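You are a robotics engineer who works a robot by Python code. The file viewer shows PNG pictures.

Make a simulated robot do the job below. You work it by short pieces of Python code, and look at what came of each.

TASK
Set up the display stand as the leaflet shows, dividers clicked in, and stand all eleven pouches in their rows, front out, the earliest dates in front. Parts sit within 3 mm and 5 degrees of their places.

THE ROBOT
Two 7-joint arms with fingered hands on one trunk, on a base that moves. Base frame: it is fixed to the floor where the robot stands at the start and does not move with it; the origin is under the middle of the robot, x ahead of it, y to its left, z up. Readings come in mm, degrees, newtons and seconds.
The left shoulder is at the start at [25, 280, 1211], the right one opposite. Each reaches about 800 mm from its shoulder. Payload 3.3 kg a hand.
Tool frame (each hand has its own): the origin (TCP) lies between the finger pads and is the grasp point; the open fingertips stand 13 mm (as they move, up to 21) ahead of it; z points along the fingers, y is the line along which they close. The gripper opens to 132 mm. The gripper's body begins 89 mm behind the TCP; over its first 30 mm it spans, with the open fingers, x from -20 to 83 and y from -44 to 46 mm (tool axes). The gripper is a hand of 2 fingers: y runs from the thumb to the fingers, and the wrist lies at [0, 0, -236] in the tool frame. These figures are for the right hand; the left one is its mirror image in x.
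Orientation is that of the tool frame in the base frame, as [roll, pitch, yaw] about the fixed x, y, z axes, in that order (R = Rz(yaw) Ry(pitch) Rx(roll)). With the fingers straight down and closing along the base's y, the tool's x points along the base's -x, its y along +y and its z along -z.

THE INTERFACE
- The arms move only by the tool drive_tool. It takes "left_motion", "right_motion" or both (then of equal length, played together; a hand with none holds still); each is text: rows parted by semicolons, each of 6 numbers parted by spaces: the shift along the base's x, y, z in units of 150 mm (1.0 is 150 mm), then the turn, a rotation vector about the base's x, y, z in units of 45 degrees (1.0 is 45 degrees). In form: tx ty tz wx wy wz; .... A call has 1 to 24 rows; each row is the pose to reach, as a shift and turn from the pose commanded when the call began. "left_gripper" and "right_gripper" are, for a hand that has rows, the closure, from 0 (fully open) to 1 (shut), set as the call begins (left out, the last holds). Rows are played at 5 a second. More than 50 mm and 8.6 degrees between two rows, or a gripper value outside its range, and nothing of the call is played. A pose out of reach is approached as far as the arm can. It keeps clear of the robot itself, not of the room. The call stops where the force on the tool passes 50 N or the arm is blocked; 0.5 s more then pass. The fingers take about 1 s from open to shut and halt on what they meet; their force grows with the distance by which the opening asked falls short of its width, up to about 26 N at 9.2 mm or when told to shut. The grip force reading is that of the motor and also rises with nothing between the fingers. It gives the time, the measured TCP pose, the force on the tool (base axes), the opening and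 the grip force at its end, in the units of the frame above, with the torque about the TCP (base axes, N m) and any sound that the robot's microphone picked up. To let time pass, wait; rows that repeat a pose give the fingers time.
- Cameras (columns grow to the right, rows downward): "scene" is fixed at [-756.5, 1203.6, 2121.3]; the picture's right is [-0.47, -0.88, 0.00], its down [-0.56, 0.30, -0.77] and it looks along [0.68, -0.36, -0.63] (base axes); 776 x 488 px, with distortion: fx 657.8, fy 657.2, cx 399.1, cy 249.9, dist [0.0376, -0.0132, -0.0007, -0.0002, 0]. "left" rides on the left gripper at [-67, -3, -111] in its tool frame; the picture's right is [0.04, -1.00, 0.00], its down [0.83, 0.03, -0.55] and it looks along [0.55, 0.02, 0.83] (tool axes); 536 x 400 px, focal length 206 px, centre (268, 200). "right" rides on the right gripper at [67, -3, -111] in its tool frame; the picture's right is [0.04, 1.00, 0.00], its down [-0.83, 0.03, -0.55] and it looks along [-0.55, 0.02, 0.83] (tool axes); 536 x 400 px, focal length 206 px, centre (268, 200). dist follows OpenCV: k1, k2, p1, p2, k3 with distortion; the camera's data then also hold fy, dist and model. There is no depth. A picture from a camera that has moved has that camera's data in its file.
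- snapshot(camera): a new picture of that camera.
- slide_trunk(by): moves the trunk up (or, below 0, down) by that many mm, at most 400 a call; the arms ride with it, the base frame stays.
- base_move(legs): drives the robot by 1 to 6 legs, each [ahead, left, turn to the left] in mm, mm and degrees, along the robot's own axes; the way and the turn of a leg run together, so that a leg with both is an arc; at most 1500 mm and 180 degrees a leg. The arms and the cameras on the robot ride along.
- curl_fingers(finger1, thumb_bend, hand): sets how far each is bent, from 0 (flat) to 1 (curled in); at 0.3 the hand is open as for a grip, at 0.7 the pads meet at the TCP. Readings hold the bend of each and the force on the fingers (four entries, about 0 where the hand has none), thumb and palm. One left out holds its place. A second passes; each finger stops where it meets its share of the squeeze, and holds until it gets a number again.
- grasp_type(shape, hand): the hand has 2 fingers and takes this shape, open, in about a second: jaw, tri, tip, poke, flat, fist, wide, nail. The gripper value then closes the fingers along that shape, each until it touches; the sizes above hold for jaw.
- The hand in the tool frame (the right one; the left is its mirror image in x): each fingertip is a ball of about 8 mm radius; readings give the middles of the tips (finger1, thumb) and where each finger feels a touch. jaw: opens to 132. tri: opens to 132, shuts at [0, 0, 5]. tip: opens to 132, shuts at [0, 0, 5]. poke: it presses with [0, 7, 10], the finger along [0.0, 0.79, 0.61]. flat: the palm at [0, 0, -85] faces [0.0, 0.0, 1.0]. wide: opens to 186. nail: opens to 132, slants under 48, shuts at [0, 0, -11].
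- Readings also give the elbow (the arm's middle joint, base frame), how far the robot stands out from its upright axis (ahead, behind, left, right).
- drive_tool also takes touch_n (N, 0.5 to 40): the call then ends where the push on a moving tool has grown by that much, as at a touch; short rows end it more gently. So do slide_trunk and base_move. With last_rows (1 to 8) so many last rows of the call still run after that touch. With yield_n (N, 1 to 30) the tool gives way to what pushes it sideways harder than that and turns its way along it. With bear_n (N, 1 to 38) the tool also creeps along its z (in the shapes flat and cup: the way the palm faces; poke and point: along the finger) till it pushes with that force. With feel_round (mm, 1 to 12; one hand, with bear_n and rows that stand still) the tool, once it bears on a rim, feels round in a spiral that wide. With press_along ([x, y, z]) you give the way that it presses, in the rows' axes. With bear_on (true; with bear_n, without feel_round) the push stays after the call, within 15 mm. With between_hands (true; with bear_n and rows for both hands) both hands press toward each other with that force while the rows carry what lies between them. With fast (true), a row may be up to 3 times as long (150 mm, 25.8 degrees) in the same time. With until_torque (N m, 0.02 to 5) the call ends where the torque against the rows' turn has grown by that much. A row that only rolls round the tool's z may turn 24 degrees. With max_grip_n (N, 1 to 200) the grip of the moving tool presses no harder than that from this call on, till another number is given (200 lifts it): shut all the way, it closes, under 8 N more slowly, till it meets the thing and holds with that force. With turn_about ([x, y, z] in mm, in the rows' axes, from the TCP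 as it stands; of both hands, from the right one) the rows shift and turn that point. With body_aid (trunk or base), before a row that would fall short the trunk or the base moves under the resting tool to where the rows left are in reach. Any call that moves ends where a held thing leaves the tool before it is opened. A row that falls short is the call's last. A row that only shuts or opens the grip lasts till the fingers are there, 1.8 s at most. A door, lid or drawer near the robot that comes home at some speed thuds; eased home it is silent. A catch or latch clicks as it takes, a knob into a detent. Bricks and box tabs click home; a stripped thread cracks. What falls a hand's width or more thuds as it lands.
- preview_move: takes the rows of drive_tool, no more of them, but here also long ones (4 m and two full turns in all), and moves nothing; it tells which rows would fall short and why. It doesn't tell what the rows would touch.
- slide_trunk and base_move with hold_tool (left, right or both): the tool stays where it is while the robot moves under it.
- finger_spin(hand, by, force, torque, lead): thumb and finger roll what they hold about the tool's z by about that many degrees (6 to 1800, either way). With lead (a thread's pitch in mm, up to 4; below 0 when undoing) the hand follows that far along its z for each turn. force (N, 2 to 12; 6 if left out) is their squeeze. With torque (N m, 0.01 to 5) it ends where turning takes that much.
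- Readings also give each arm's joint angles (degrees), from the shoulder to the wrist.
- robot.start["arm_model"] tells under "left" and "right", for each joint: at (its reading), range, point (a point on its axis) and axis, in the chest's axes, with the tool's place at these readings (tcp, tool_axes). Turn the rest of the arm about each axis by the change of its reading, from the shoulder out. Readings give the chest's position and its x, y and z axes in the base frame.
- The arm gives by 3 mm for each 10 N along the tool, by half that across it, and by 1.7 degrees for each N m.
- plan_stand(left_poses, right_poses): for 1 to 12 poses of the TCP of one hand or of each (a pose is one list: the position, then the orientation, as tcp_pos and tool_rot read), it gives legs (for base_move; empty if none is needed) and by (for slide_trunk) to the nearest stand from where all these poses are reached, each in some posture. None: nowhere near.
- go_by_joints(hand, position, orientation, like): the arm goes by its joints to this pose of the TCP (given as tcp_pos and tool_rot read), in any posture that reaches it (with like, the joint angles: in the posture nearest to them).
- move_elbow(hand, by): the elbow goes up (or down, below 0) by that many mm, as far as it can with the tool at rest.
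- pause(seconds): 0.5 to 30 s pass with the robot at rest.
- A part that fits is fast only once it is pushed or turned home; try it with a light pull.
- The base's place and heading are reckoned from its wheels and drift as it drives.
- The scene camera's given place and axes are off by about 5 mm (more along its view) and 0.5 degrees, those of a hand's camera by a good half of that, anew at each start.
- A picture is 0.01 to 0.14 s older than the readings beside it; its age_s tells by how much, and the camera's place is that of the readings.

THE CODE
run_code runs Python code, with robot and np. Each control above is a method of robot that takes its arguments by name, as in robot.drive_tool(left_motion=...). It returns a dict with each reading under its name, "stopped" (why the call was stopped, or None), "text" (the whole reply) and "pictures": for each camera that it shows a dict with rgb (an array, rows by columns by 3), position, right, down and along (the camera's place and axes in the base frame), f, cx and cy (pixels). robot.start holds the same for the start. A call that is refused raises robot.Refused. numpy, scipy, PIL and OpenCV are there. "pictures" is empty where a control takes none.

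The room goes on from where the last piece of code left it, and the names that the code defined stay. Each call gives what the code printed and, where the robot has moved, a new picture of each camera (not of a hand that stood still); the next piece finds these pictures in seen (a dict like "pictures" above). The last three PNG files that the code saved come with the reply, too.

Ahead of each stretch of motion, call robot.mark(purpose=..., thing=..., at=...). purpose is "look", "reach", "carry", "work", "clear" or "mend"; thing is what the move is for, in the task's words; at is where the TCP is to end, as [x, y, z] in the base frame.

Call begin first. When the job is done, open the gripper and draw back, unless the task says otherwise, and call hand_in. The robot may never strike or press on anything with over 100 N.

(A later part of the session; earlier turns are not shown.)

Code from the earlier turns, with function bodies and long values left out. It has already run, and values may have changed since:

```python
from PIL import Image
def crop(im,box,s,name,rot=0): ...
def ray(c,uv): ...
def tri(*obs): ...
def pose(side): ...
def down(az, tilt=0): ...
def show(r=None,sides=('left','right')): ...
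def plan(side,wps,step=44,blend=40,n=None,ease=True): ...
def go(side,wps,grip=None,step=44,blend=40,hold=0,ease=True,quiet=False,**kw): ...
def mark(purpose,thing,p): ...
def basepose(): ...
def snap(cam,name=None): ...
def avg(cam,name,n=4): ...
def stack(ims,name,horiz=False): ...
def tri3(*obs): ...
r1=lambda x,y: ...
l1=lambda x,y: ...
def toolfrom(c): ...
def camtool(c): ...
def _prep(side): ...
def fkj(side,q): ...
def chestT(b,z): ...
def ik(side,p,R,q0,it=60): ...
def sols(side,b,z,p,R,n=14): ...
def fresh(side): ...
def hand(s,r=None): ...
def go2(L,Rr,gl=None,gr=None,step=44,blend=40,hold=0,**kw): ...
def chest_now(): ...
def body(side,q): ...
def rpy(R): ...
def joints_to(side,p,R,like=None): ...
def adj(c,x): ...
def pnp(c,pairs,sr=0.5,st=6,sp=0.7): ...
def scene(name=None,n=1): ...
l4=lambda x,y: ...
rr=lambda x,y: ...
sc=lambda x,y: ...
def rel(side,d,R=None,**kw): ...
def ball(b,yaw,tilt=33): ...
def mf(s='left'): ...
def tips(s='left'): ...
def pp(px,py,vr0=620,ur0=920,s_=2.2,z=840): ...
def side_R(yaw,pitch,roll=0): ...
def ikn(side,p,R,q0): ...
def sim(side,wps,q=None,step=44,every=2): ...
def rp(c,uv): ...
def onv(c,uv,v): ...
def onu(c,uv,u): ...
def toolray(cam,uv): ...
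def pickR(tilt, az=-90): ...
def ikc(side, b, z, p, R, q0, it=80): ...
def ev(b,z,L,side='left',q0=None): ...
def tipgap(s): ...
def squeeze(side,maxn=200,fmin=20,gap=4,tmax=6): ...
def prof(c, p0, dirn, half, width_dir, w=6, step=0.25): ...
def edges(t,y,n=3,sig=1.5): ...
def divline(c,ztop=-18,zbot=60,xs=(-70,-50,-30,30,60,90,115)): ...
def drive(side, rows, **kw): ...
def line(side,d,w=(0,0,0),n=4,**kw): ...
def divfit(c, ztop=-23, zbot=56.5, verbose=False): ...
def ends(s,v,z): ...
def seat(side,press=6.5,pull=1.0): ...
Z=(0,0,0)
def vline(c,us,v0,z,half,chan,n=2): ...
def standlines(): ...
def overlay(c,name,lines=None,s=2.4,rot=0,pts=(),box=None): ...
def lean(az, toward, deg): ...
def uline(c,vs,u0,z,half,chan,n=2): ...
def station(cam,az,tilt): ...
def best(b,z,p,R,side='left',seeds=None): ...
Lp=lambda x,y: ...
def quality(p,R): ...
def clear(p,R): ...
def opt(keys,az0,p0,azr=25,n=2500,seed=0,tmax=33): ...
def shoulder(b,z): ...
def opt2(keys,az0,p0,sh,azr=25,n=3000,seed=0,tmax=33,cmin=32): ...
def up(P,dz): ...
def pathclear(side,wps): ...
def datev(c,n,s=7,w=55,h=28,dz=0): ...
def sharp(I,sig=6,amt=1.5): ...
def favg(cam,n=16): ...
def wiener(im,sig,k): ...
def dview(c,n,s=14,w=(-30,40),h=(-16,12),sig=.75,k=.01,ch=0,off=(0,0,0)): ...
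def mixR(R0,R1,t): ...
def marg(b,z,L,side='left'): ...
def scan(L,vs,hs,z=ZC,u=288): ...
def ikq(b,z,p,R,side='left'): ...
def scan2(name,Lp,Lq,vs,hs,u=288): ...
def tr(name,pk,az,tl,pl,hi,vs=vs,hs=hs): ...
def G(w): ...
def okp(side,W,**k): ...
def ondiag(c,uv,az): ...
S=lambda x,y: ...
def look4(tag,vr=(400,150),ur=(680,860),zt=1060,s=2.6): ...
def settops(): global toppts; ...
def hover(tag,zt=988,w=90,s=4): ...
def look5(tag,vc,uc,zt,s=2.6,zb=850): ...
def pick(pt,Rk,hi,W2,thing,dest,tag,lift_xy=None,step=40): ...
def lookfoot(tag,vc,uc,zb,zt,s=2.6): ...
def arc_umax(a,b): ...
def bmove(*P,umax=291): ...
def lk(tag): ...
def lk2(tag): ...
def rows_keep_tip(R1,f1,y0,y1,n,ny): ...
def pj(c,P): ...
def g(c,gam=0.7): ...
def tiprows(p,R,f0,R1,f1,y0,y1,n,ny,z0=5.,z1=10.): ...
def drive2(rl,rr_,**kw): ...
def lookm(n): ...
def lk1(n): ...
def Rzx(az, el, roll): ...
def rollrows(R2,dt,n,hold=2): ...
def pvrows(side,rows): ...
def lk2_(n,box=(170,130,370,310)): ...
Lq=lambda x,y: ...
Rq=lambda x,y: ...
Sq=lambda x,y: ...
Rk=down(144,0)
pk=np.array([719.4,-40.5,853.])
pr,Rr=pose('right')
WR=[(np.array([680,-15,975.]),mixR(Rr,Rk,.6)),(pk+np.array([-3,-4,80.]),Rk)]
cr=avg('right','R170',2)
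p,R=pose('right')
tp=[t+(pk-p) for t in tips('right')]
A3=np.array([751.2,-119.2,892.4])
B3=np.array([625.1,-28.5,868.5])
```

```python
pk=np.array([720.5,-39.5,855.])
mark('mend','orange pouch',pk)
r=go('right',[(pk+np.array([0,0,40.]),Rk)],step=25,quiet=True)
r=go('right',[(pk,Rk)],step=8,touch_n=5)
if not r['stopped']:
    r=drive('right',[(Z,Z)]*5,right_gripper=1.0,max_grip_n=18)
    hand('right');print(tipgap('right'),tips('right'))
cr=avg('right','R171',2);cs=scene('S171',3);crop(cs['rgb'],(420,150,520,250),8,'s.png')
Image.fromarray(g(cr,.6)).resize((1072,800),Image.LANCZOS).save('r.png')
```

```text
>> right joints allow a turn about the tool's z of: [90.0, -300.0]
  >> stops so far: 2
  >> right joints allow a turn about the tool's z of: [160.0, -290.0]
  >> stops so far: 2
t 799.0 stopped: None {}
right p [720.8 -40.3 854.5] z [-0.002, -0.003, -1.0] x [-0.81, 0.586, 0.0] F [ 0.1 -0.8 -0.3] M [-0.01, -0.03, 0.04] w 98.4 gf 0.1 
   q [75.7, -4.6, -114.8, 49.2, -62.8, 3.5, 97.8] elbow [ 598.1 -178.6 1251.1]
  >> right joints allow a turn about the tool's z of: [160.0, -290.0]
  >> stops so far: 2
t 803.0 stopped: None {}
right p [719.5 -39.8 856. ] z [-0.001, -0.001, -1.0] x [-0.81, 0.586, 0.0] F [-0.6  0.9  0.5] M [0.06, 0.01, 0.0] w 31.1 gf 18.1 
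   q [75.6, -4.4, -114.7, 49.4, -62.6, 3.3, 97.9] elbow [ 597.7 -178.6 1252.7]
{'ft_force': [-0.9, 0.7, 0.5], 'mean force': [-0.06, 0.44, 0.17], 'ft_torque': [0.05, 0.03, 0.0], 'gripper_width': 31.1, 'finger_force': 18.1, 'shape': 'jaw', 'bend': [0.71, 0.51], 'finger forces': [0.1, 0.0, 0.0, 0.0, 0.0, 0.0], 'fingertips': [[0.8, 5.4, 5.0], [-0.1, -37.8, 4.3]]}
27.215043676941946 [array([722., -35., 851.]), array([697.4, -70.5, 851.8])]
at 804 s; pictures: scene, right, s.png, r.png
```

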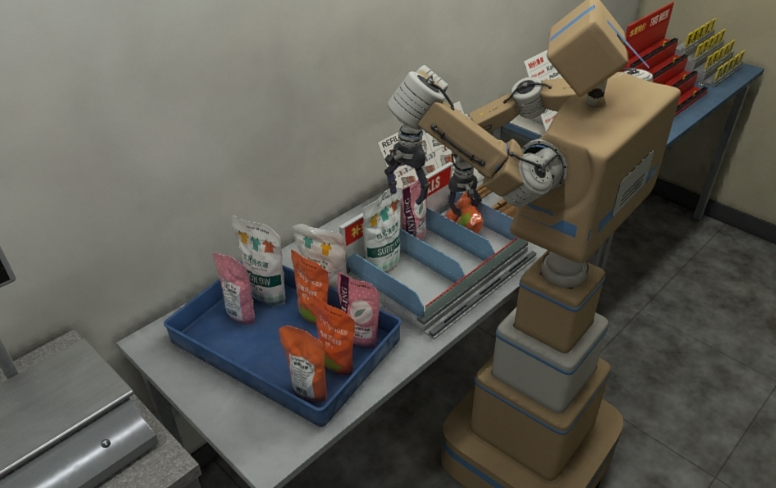

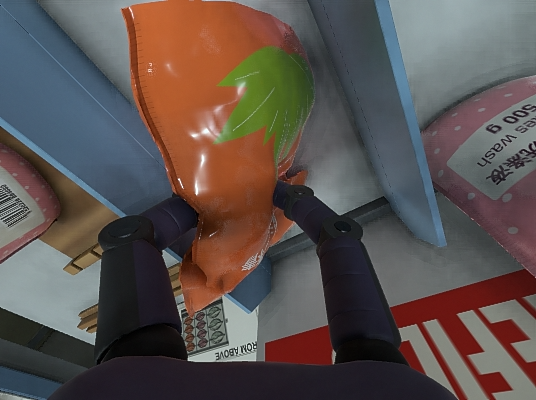

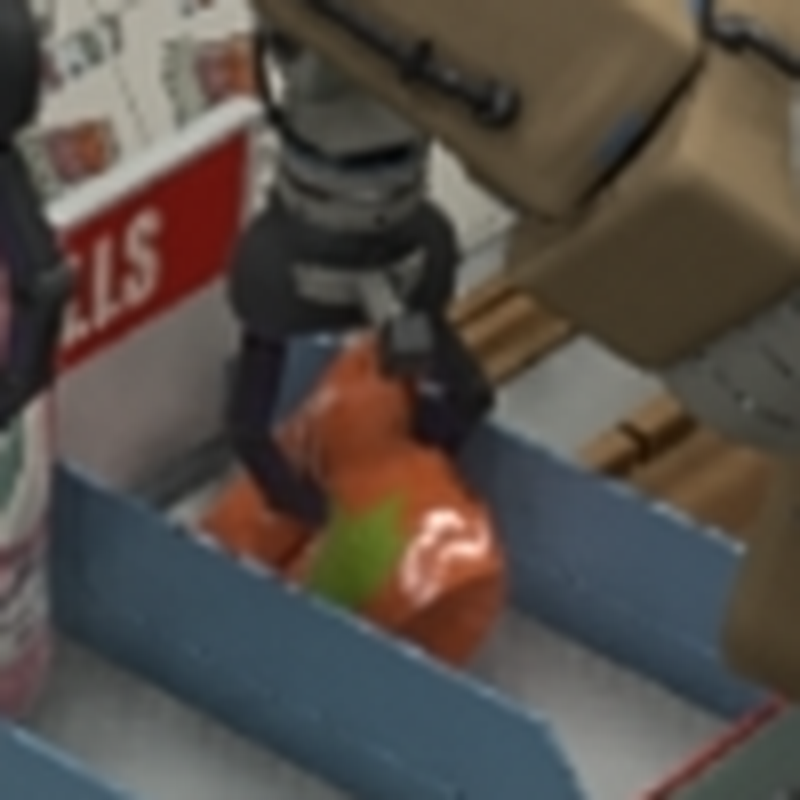

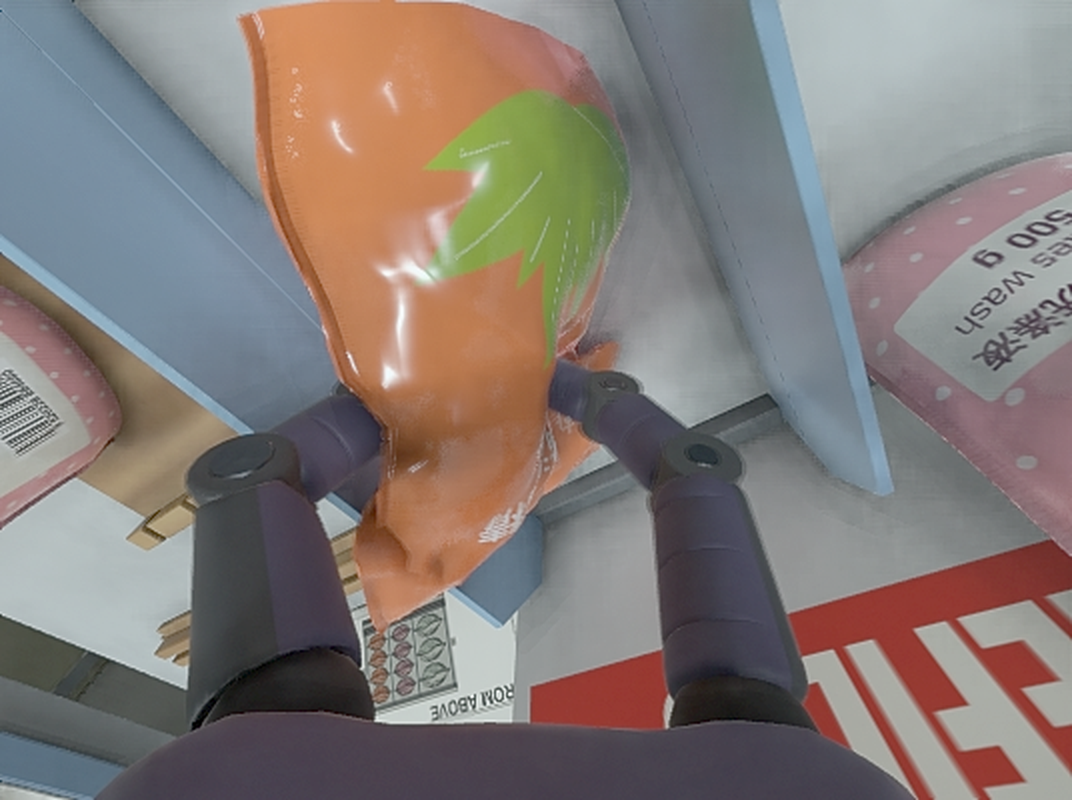

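```python
mark('mend','orange pouch',pk+np.array([-6,4,50.]))
r=drive('right',[(Z,Z),((0,0,3),Z),((-1,1,10),Z),((-2,2,20),Z),((-4,3,31),Z),((-5,4,42),Z),((-6,4,50),Z),((-6,4,50),Z),((-6,4,50),Z)],max_grip_n=22)
print(mf('right'),tipgap('right'),tips('right'))
cr=snap('right','R172');cs=scene('S172',1);crop(cs['rgb'],(420,150,520,250),8,'s.png')
Image.fromarray(g(cr,.6)).resize((1072,800),Image.LANCZOS).save('r.png')
```

```text
>> right joints allow a turn about the tool's z of: [80.0, -300.0]
  >> stops so far: 2
t 806.0 stopped: None {}
right p [713.9 -36.8 906.1] z [-0.003, -0.002, -1.0] x [-0.809, 0.588, 0.002] F [-3.3  0.6 -4.7] M [0.03, 0.1, -0.01] w 14.9 gf 22.0 
   q [81.6, -0.4, -108.7, 61.6, -69.5, 1.0, 103.6] elbow [ 611.5 -199.7 1282.8]
[-2.1  0.3 -5.5] 10.38446512628217 [array([712.4, -38.6, 901.2]), array([697.1, -60. , 903.4])]
at 806 s; pictures: scene, right, s.png, r.png
```

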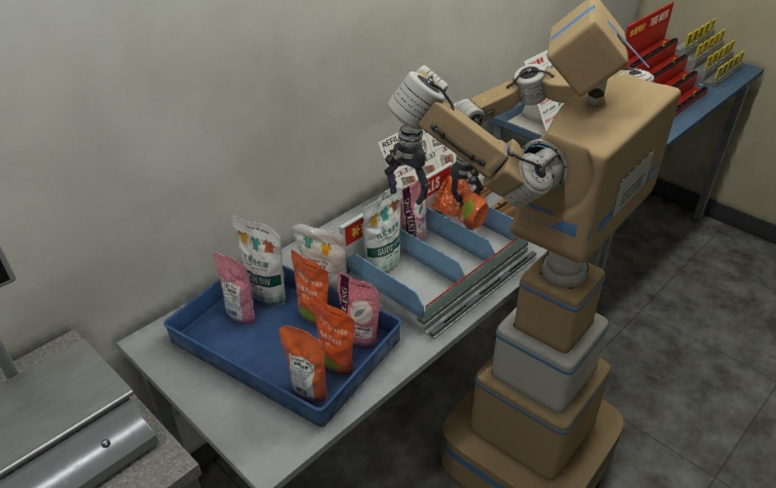

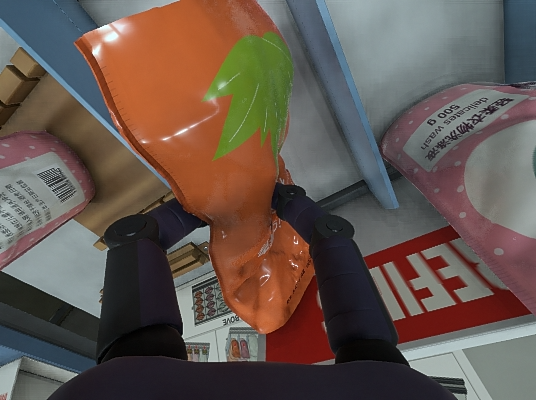

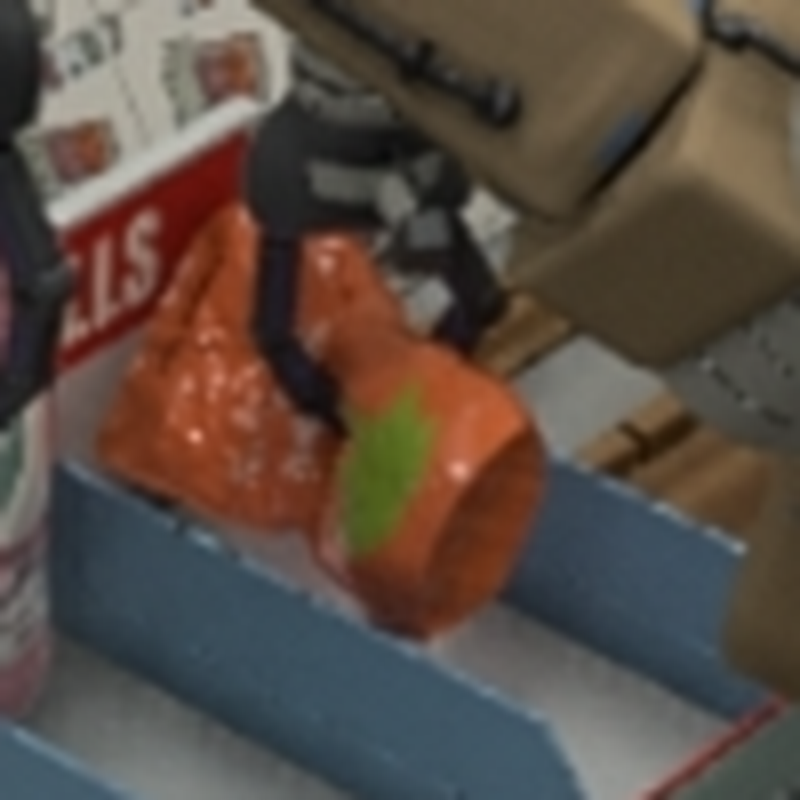

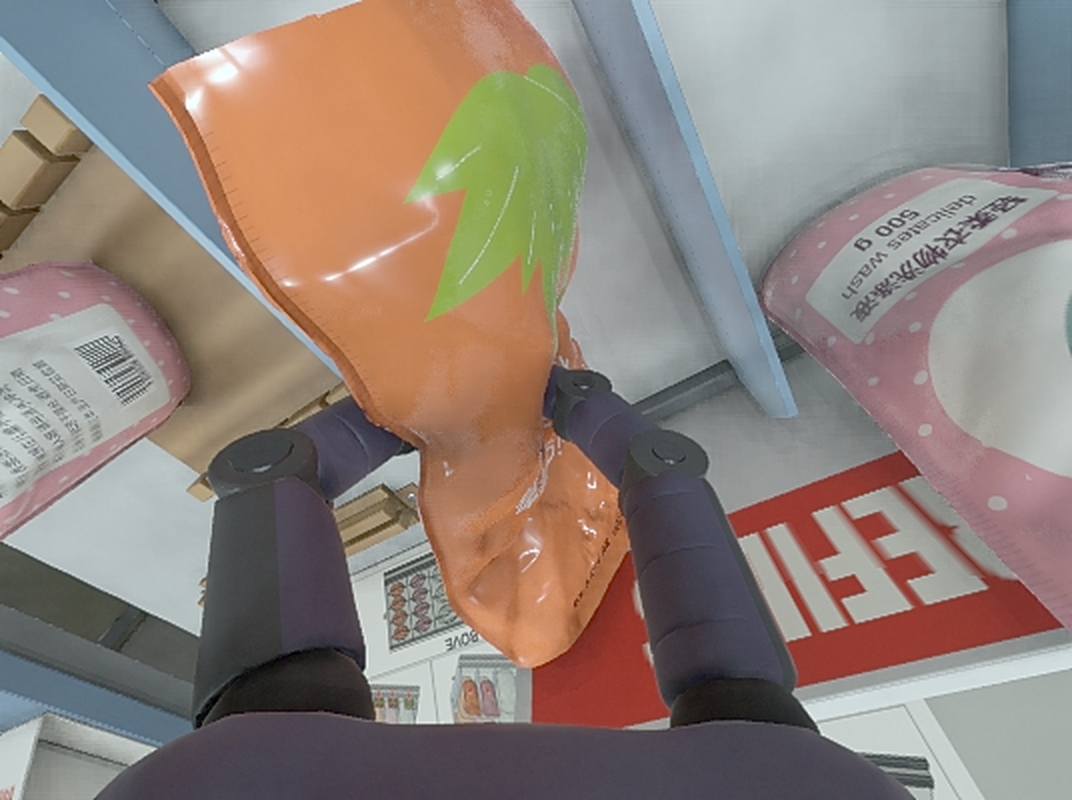

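```python
p,R=pose('right')
PB=np.array([[-140,10,-50],[-140,35,75],[-140,-20,-50],[85,-50,-55],[85,15,75],[85,-25,75],[85,25,20]],float)
Rf=down(-90,68)
W=[(p+np.array([-35,0,45.]),mixR(R,Rf,.06)),(np.array([660,-40,1000.]),mixR(R,Rf,.35)),(np.array([665,-45,1015.]),Rf)]
p0,R0,Pn,Rn=plan('right',W,30,30)
for a_,b_ in zip(Pn,Rn):
    X=a_+PB@b_.T;print(a_.round(),'top',X[0].round(),X[1].round(),'foot',X[3].round(),X[4].round(),'cam',(a_+b_@np.array([67,-3,-111])).round())
print(okp('right',W))
```

```text
[703. -37. 920.] top [ 824. -107.  972.] [840. -85. 847.] foot [604. -31. 973.] [643.  24. 844.] cam [ 644.   -3. 1030.]
[686. -37. 942.] top [ 809. -101.  998.] [829. -75. 874.] foot [584. -39. 991.] [625.  22. 865.] cam [ 620.   -9. 1050.]
[677. -37. 956.] top [ 801.  -94. 1015.] [825. -64. 894.] foot [574. -47. 999.] [616.  19. 877.] cam [ 605.  -17. 1061.]
[675. -38. 962.] top [ 800.  -87. 1026.] [827. -52. 907.] foot [ 570.  -56. 1001.] [613.  16. 882.] cam [ 596.  -25. 1064.]
[672. -38. 968.] top [ 797.  -81. 1037.] [828. -41. 920.] foot [ 568.  -64. 1002.] [611.  14. 887.] cam [ 588.  -33. 1067.]
[670. -38. 974.] top [ 794.  -74. 1048.] [827. -30. 933.] foot [ 566.  -73. 1002.] [609.  11. 891.] cam [ 582.  -42. 1069.]
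[668. -39. 980.] top [ 791.  -68. 1059.] [825. -18. 947.] foot [ 565.  -81. 1003.] [607.   8. 896.] cam [ 576.  -51. 1071.]
[665. -39. 986.] top [ 786.  -62. 1070.] [823.  -7. 961.] foot [ 565.  -88. 1003.] [605.   6. 900.] cam [ 570.  -60. 1072.]
[663. -40. 993.] top [ 781.  -56. 1081.] [819.   4. 975.] foot [ 566.  -96. 1003.] [604.   4. 904.] cam [ 566.  -69. 1073.]
[661. -40. 998.] top [ 776.  -51. 1092.] [814.  14. 989.] foot [ 567. -103. 1003.] [603.   1. 908.] cam [ 562.  -78. 1073.]
[ 660.  -40. 1001.] top [ 772.  -45. 1100.] [ 809.   24. 1000.] foot [ 571. -110.  999.] [604.  -1. 909.] cam [ 561.  -87. 1070.]
[ 661.  -41. 1002.] top [ 767.  -41. 1105.] [ 805.   34. 1009.] foot [ 577. -116.  995.] [606.  -3. 908.] cam [ 562.  -95. 1066.]
[ 661.  -41. 1002.] top [ 762.  -36. 1111.] [ 799.   43. 1019.] foot [ 583. -121.  990.] [608.  -4. 908.] cam [ 563. -104. 1060.]
[ 661.  -41. 1003.] top [ 757.  -32. 1117.] [ 792.   52. 1028.] foot [ 589. -126.  985.] [610.  -6. 907.] cam [ 566. -112. 1055.]
[ 661.  -41. 1004.] top [ 751.  -29. 1122.] [ 785.   60. 1037.] foot [ 597. -131.  981.] [613.  -7. 906.] cam [ 569. -120. 1050.]
[ 662.  -42. 1005.] top [ 745.  -26. 1127.] [ 776.   67. 1046.] foot [ 604. -135.  977.] [615.  -9. 906.] cam [ 573. -127. 1045.]
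[ 662.  -42. 1006.] top [ 738.  -24. 1132.] [ 767.   73. 1054.] foot [ 613. -138.  973.] [618. -10. 905.] cam [ 577. -134. 1039.]
[ 662.  -42. 1007.] top [ 731.  -22. 1137.] [ 756.   78. 1062.] foot [ 621. -141.  969.] [621. -10. 905.] cam [ 583. -141. 1034.]
[ 662.  -42. 1007.] top [ 724.  -21. 1141.] [ 745.   82. 1070.] foot [ 630. -142.  966.] [624. -11. 905.] cam [ 589. -147. 1029.]
[ 663.  -43. 1008.] top [ 717.  -21. 1145.] [ 734.   86. 1078.] foot [ 639. -144.  963.] [627. -11. 904.] cam [ 596. -153. 1024.]
[ 663.  -43. 1009.] top [ 709.  -21. 1149.] [ 722.   88. 1085.] foot [ 649. -144.  961.] [630. -12. 904.] cam [ 603. -158. 1019.]
[ 663.  -43. 1010.] top [ 701.  -22. 1152.] [ 709.   90. 1091.] foot [ 658. -144.  959.] [632. -12. 904.] cam [ 611. -162. 1015.]
[ 664.  -44. 1011.] top [ 693.  -23. 1155.] [ 697.   90. 1097.] foot [ 668. -143.  957.] [635. -11. 905.] cam [ 620. -166. 1010.]
[ 664.  -44. 1012.] top [ 686.  -25. 1158.] [ 684.   90. 1102.] foot [ 677. -141.  956.] [638. -11. 905.] cam [ 628. -169. 1007.]
[ 664.  -44. 1012.] top [ 678.  -27. 1160.] [ 671.   88. 1107.] foot [ 687. -139.  956.] [641. -10. 906.] cam [ 638. -171. 1003.]
[ 664.  -44. 1013.] top [ 670.  -31. 1161.] [ 657.   86. 1111.] foot [ 696. -136.  955.] [644. -10. 906.] cam [ 647. -172. 1000.]
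[ 665.  -45. 1014.] top [ 663.  -34. 1163.] [ 644.   82. 1114.] foot [ 705. -132.  956.] [647.  -9. 907.] cam [ 657. -173.  997.]
[ 665.  -45. 1015.] top [ 657.  -37. 1163.] [ 634.   79. 1116.] foot [ 712. -129.  956.] [649.  -8. 908.] cam [ 664. -173.  995.]
[ 665.  -45. 1015.] top [ 655.  -39. 1164.] [ 630.   77. 1117.] foot [ 715. -128.  957.] [650.  -7. 908.] cam [ 668. -173.  994.]
20 rows: every row is in reach
right fingertips at the last pose, as now bent (base frame): [[648.0, 168.0, 1012.0], [674.0, 175.0, 1013.0]]
True
at 806 s; pictures: scene
```

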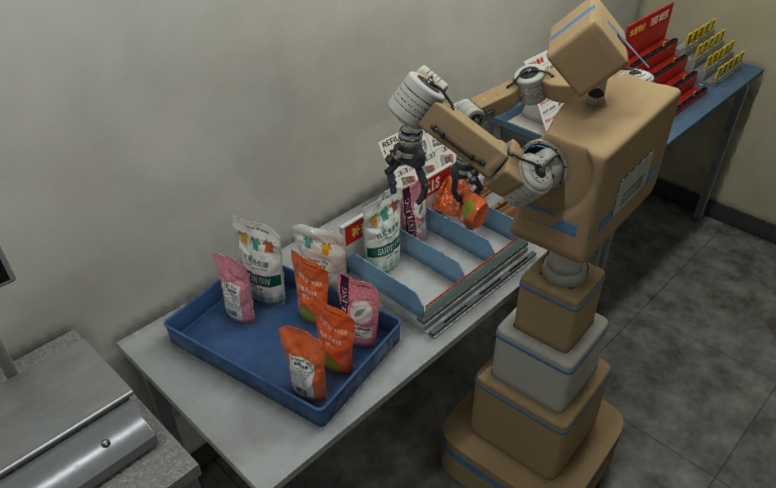

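```python
W=[(p+np.array([-45,0,60.]),mixR(R,Rf,.06)),(np.array([632,-52,1040.]),mixR(R,Rf,.38)),(np.array([655,-50,1030.]),Rf)]
p0,R0,Pn,Rn=plan('right',W,30,30)
print([(a_+b_@PB[1]).round().tolist() for a_,b_ in zip(Pn,Rn)][::2])
assert okp('right',W)
mark('mend','orange pouch',W[-1][0])
r=go('right',W,step=38,hold=2,max_grip_n=20)
print(mf('right'),tipgap('right'),tips('right'))
cr=snap('right','R173');cs=scene('S173',2);cl=snap('left','L173');crop(cs['rgb'],(400,110,540,250),6,'s.png')
Image.fromarray(g(cl,.8)).crop((150,180,400,400)).resize((1000,880),Image.LANCZOS).save('l.png')
```

```text
[[840.0, -87.0, 847.0], [816.0, -69.0, 902.0], [813.0, -49.0, 934.0], [808.0, -28.0, 967.0], [798.0, -9.0, 1000.0], [785.0, 10.0, 1033.0], [774.0, 30.0, 1053.0], [762.0, 48.0, 1069.0], [746.0, 62.0, 1084.0], [727.0, 73.0, 1097.0], [706.0, 80.0, 1109.0], [682.0, 83.0, 1119.0], [658.0, 82.0, 1126.0], [633.0, 77.0, 1130.0], [620.0, 72.0, 1132.0]]
20 rows: every row is in reach
right fingertips at the last pose, as now bent (base frame): [[640.0, 161.0, 1027.0], [666.0, 167.0, 1028.0]]
  >> right joints allow a turn about the tool's z of: [130.0, -200.0]
  >> stops so far: 2
  >> right joints allow a turn about the tool's z of: [220.0, -140.0]
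  >> stops so far: 2
t 812.3 stopped: None {}
right p [ 655.4  -47.9 1029.5] z [0.001, 0.927, -0.376] x [0.003, -0.376, -0.927] F [-0.9  0.3 -5.3] M [-0.07, 0.04, 0.0] w 14.7 gf 19.7 
   q [65.5, 55.3, -98.8, 104.4, -12.9, 25.5, -38.0] elbow [ 513.9 -457.  1251.7]
[ 0.1  0.1 -5.3] 10.38446512628217 [array([ 657.7,  -43.4, 1027.6]), array([ 684. ,  -45.2, 1028.6])]
at 813 s; pictures: scene, right, s.png, l.png
```

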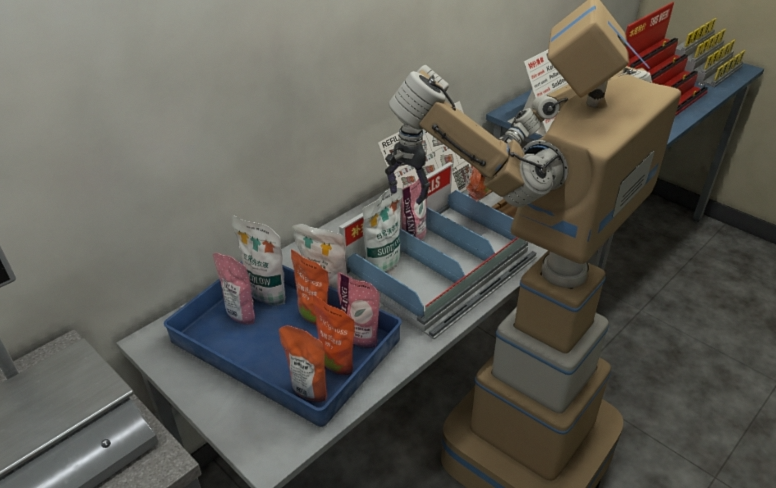

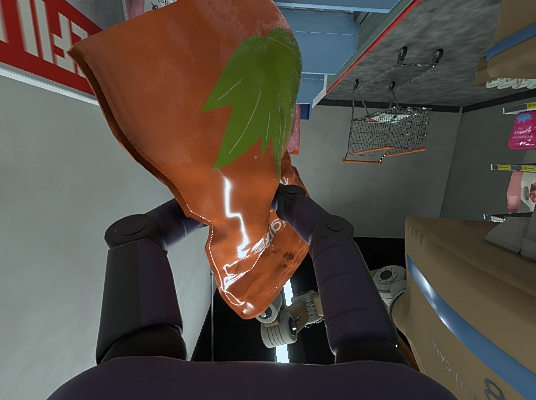

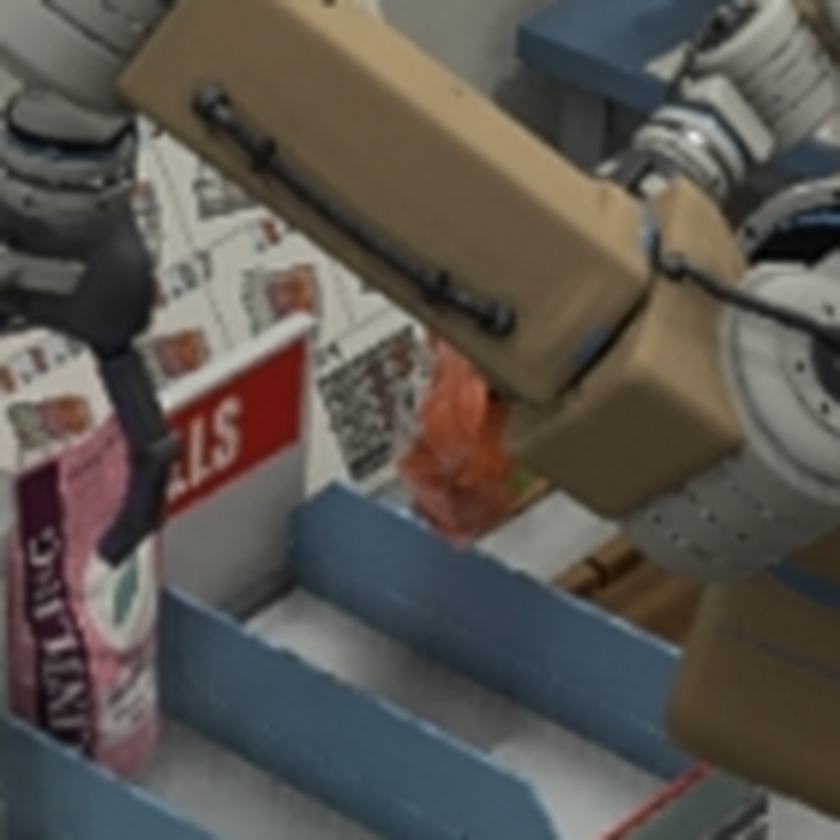

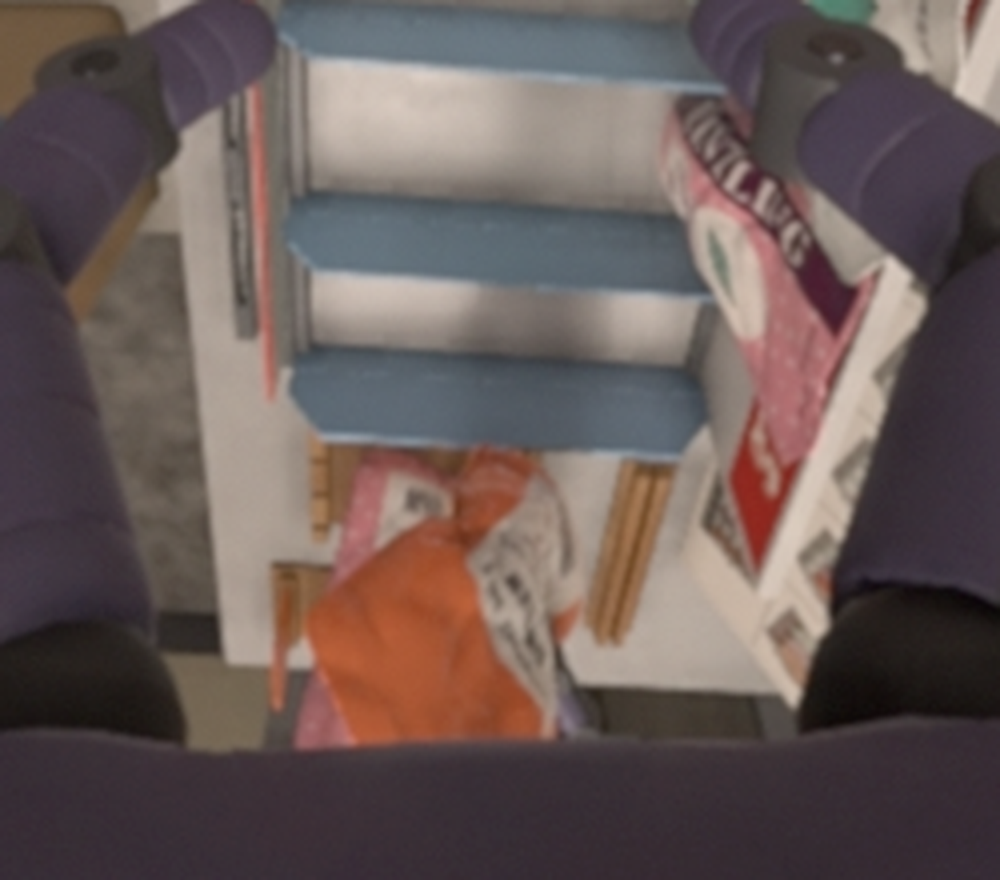

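```python
Image.fromarray(g(cr,.6)).crop((170,130,370,340)).resize((1000,1050),Image.LANCZOS).save('r.png')
p,R=pose('right');pc=(tips('right')[0]+tips('right')[1])/2;print(pc)
def onsph(c,uv,ctr,r):
    d=ray(c,uv);o=c['position']-ctr;b=o@d;D=b*b-(o@o-r*r);return [c['position']+d*(-b+s*np.sqrt(max(D,0))) for s in(-1,1)]
print('oss top',onsph(cr,(247,318),pc,135),'foot oss',onsph(cr,(69,48),pc,100))
print('spr top',tri((cr,(311,246)),(cl,(227,335))))
print('spr foot',tri((cr,(275,5)),(cl,(150+500/4,180+450/4))),'oss foot',tri((cr,(69,48)),(cl,(150+572/4,180+635/4))))
```

```text
[ 670.8  -44.3 1028.1]
oss top [array([ 657.8, -177.2, 1008.4]), array([ 669.3,   -7.8, 1158. ])] foot oss [array([ 693.5, -134.5,  991.3]), array([743.1, -75.9, 966.6])]
spr top (array([ 590.7,   99. , 1120.9]), array([9.1, 9.1]))
spr foot (array([662.5, -45.5, 928.5]), array([7.1, 7.1])) oss foot (array([ 712.3, -118. ,  987.5]), array([5.4, 5.4]))
at 813 s; pictures: r.png
```

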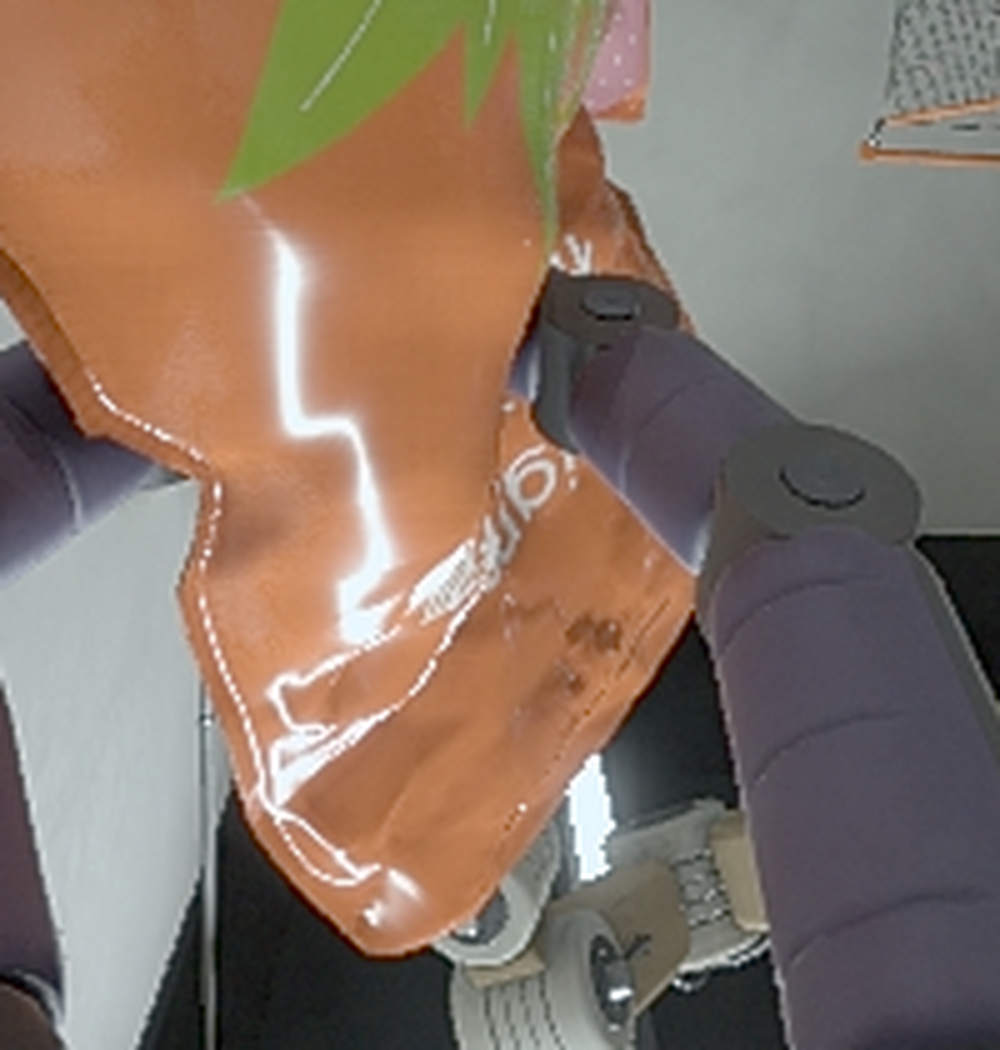

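```python
p,R=pose('right');R2=down(-90,90);p2=np.array([662,-55,1068.]);Q=R2@R.T
T_=lambda X:p2+Q@(np.array(X,float)-p)
t1,t2,f1,f2=T_((668,-3,1160)),T_((600,85,1100)),T_((715,-118,985)),T_((660,-45,925))
print(t1,t2,f1,f2);tc=(t1+t2)/2;e=tc-(f1+f2)/2;e/=np.linalg.norm(e);print(tc,e)
Rl=lean(303,140,14);ph=tc+np.array([-8,8,48.])
WL=[(np.array([625,150,1255.]),mixR(pose('left')[1],Rl,.6)),(ph,Rl)];WR=[(p2,R2)]
print(okp('right',WR),okp('left',WL+[(tc-58*e,Rl)]))
```

```text
[ 675.   -62.5 1205.8] [ 606.9   41.6 1183.5] [ 721.5 -103.2 1000.2] [666.3 -13.  972.2]
[ 640.9  -10.5 1194.6] [-0.2  0.2  0.9]
3 rows: every row is in reach
right fingertips at the last pose, as now bent (base frame): [[648.0, 157.0, 1069.0], [674.0, 163.0, 1069.0]]
12 rows: left hand would fall short: row 10, 11, 12 (row 10: the arm would meet the robot's body; short by 16.0 mm and 0.0 degrees; the last pose is in reach with the trunk moved by 50.0 mm; with body_aid the robot looks for a place from which the rows are in reach)
left fingertips at the last pose, as now bent (base frame): [[604.0, 151.0, 1132.0], [655.0, 214.0, 1138.0]]
True False
at 813 s; pictures: scene
```

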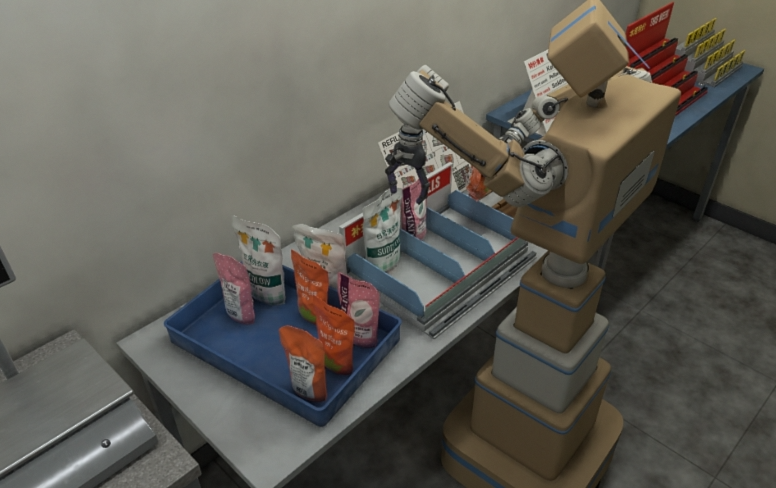

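```python
p2=np.array([655,55,1030.])
t1,t2,f1,f2=T_((668,-3,1160)),T_((600,85,1100)),T_((715,-118,985)),T_((660,-45,925))
tc=(t1+t2)/2;print(t1,t2,f1,f2,tc)
ph=tc+np.array([-8,8,48.])
WL=[(np.array([625,250,1215.]),mixR(pose('left')[1],Rl,.5)),(ph,Rl)];WR=[(p2,R2)]
a1=okp('right',WR);a2=okp('left',WL+[(tc-58*e,Rl)])
if a1 and a2:
    mark('mend','orange pouch',ph)
    r=go2(WL,WR,step=30,hold=2)
    print(mf('right'),tipgap('right'),tips('right'))
    cr=snap('right','R174');cs=scene('S174',2);cl=snap('left','L174');crop(cs['rgb'],(380,90,540,250),5,'s.png')
    overlay(dict(cl,rgb=g(cl,.8)),'l.png',lines=[(t1,t2),(f1,f2)],s=2.4,pts=[tc])
    overlay(dict(cr,rgb=g(cr,.6)),'r.png',lines=[(t1,t2),(f1,f2)],s=2,pts=[tc])
```

```text
[ 668.    47.5 1167.8] [ 599.9  151.6 1145.5] [714.5   6.8 962.2] [659.3  97.  934.2] [ 633.9   99.5 1156.6]
3 rows: every row is in reach
right fingertips at the last pose, as now bent (base frame): [[607.0, 259.0, 1031.0], [633.0, 266.0, 1031.0]]
9 rows: every row is in reach
left fingertips at the last pose, as now bent (base frame): [[564.0, 253.0, 1094.0], [614.0, 316.0, 1100.0]]
  >> left joints allow a turn about the tool's z of: [230.0, -130.0]
  >> right joints allow a turn about the tool's z of: [260.0, -160.0]
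  >> stops so far: 2
t 816.5 stopped: None {}
left p [ 624.3  110.3 1204. ] z [0.187, -0.155, -0.97] x [0.523, -0.82, 0.232] F [-0.4 -0.3 -0.2] M [-0.01, 0.01, -0.03] w 64.9 gf 0.0 
   q [132.7, 11.4, -101.4, 112.7, -62.5, 24.6, 46.5] elbow [ 506.6  357.1 1528. ]
right p [ 655.7   54.8 1031.3] z [0.0, 1.0, 0.008] x [-0.003, 0.008, -1.0] F [-0.1  0.4 -5.1] M [-0.11, 0.01, -0.03] w 13.9 gf 19.9 
   q [47.7, 35.7, -92.0, 86.0, 6.0, 36.9, -39.9] elbow [ 523.6 -379.1 1166.4]
[ 0.1  0.3 -4.9] 8.903413420653806 [array([ 658.9,   59.2, 1030.2]), array([ 683.7,   57.6, 1031.8])]
at 816 s; pictures: scene, right, left, s.png, l.png, r.png
```

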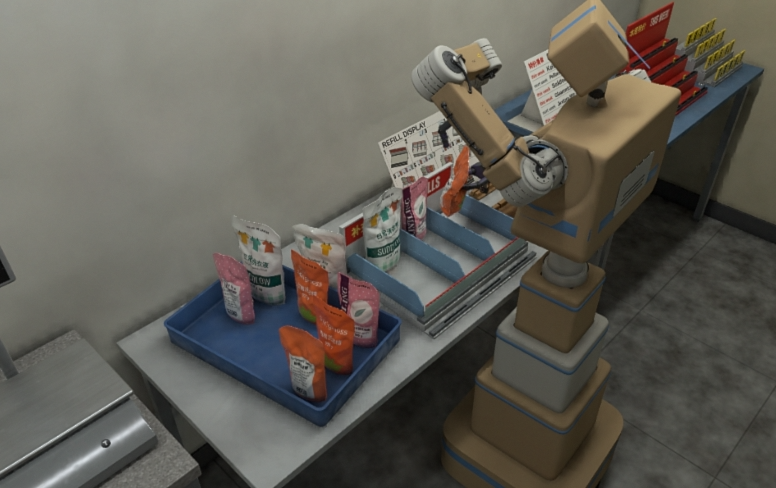

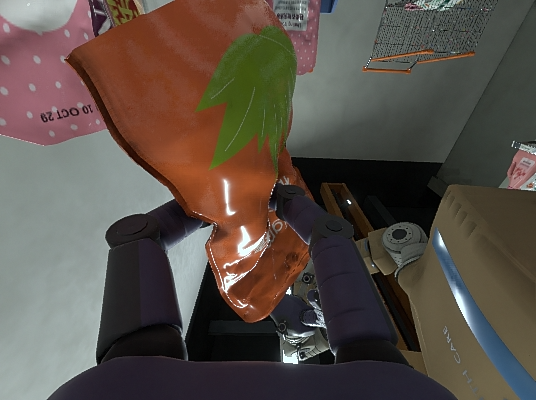

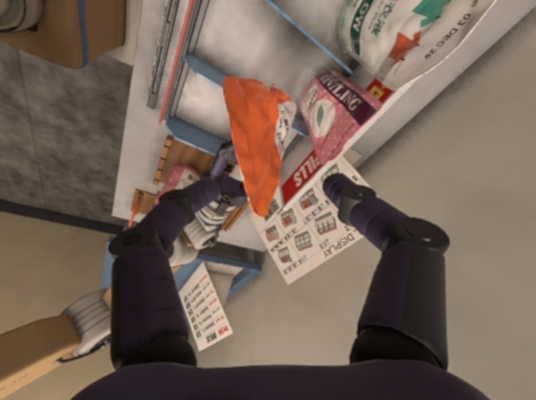

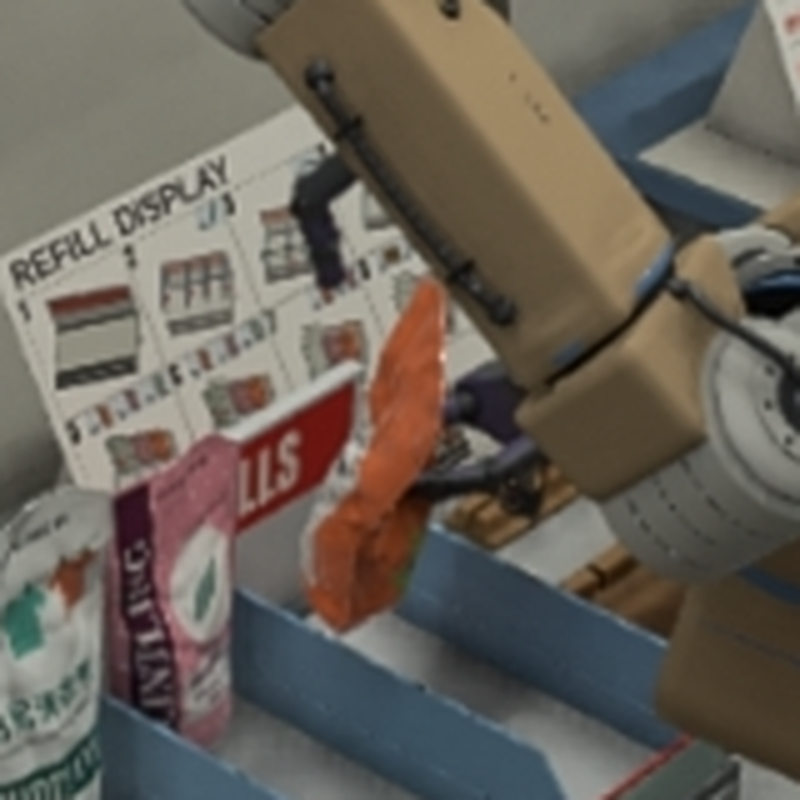

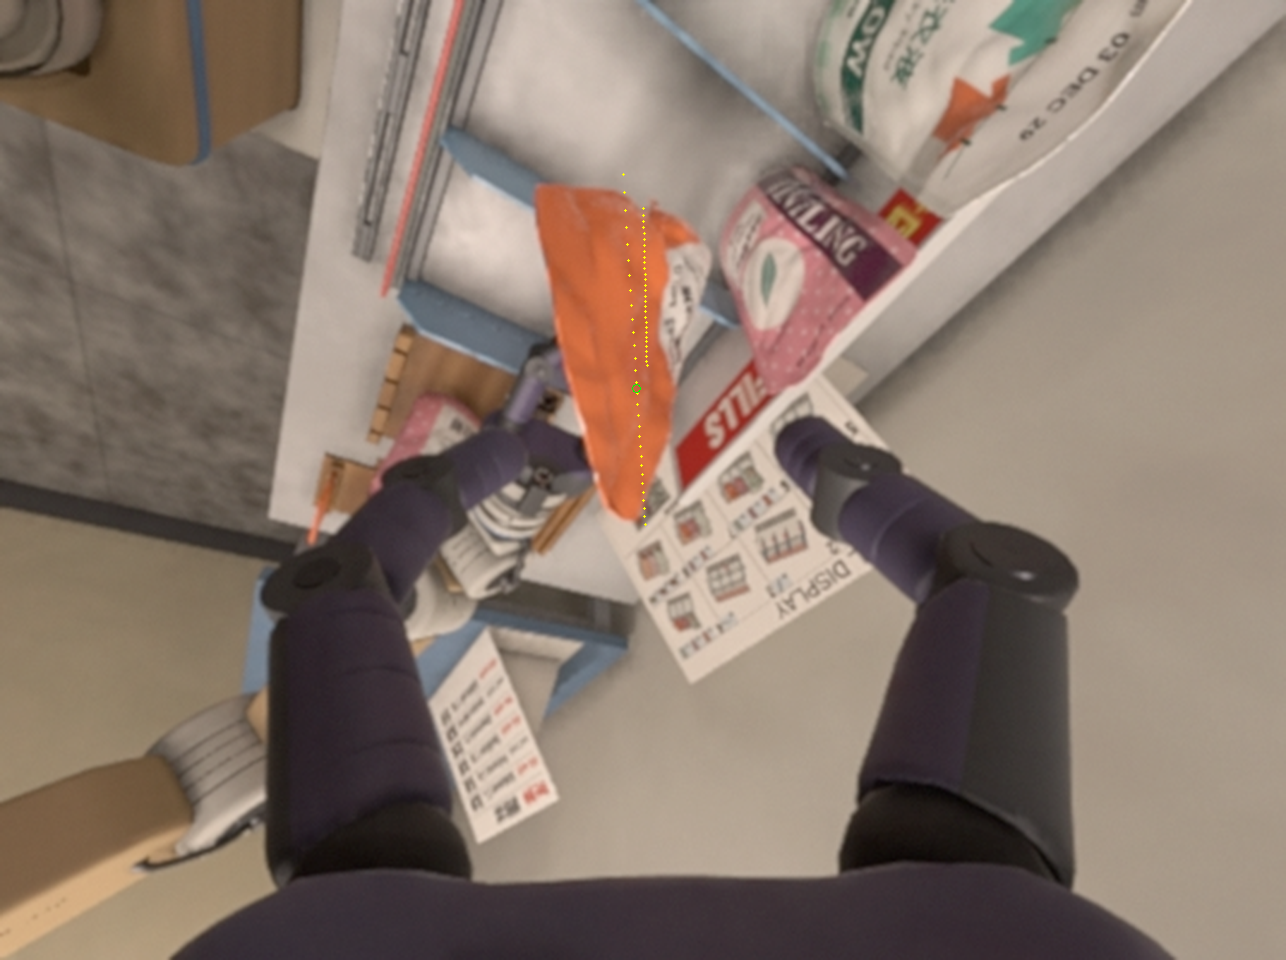

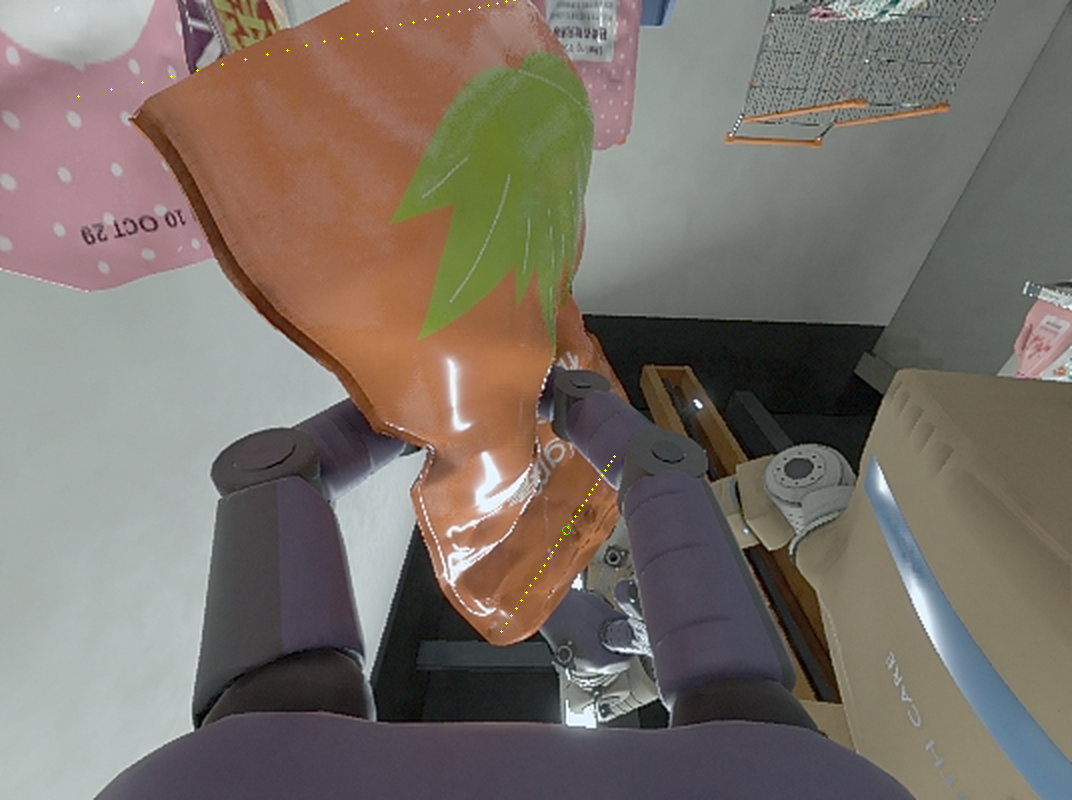

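```python
Sq=lambda x,y:(380+x/5-.5,90+y/5-.5)
a_=tri((cl,(630/2.4,520/2.4)),(cr,(503/2,645/2)),(cs,Sq(433,280)));print(a_)
b_=tri((cl,(537/2.4,185/2.4)),(cs,Sq(441,432)));print(b_,np.linalg.norm(a_[0]-b_[0]))
print(onsph(cl,(537/2.4,185/2.4),a_[0],124))
print('foot',tri((cr,(132/2,118/2)),(cl,(700/2.4,250/2.4))),tri((cl,(655/2.4,205/2.4)),(cs,Sq(340,632))))
```

```text
(array([ 665.8,   37.9, 1161.1]), array([1.5, 0.1, 1.5]))
(array([ 580.2,  134.9, 1140.8]), array([1.8, 1.8])) 130.90334561114688
[array([ 582.2,  132.5, 1128.3]), array([ 582.2,  132.5, 1128.3])]
foot (array([729.8,  77.3, 953. ]), array([30.7, 30.7])) (array([663. , 106.3, 948.8]), array([0.9, 0.9]))
at 816 s; pictures: none, as the robot has not moved
```

```python
Rl=lean(310,160,15);pp_=np.array([642,82,1099.])
WL=[(np.array([622,90,1160.]),Rl),(pp_,Rl)]
assert okp('left',WL)
mark('mend','orange pouch',pp_)
r=go('left',WL,step=22,blend=20)
r=drive('left',[(Z,Z)]*3,left_gripper=1.0,max_grip_n=20)
hand('left');print(tipgap('left'),tips('left'),tipgap('right'),mf('left'),mf('right'))
cl=snap('left','L175');cr=snap('right','R175')
stack([Image.fromarray(g(cl,.8)).resize((804,600),Image.LANCZOS),Image.fromarray(g(cr,.6)).resize((804,600),Image.LANCZOS)],'l.png',True)
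```

```text
3 rows: every row is in reach
left fingertips at the last pose, as now bent (base frame): [[567.0, 242.0, 1090.0], [608.0, 311.0, 1100.0]]
  >> left joints allow a turn about the tool's z of: [240.0, -120.0]
  >> stops so far: 2
t 818.3 stopped: None {}
left p [ 643.4   80.9 1101.7] z [0.24, -0.086, -0.967] x [0.614, -0.758, 0.22] F [ 0.1  0.1 -0.6] M [0.0, 0.0, -0.01] w 64.9 gf 0.0 
   q [119.9, -1.5, -108.6, 108.7, -61.4, 7.2, 56.6] elbow [ 544.8  295.  1473. ]
  >> left joints allow a turn about the tool's z of: [240.0, -120.0]
  >> stops so far: 2
t 821.2 stopped: None {}
left p [ 643.5   81.3 1101.9] z [0.24, -0.086, -0.967] x [0.614, -0.758, 0.22] F [1.  0.1 1.2] M [-0.02, -0.05, 0.06] w 0.0 gf 19.9 
   q [120.0, -1.4, -108.6, 108.7, -61.4, 7.2, 56.7] elbow [ 546.4  297.  1471.2]
{'ft_force': [0.9, 0.4, 1.2], 'mean force': [0.09, 0.16, 0.01], 'ft_torque': [0.0, -0.05, 0.06], 'gripper_width': 0.0, 'finger_force': 19.9, 'shape': 'jaw', 'bend': [0.68, 0.7], 'finger forces': [0.1, 0.1, 0.1, 0.0, 0.0, 0.1], 'fingertips': [[-1.0, 9.9, 5.5], [0.7, -7.8, 4.2]]}
1.8289091085237175 [array([ 636.8,   75.2, 1095.1]), array([ 650.8,   85.5, 1099. ])] 8.903413420653806 [0.1 0.1 0. ] [-0.1 -0.2 -5.2]
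at 822 s; pictures: scene, left, l.png
```

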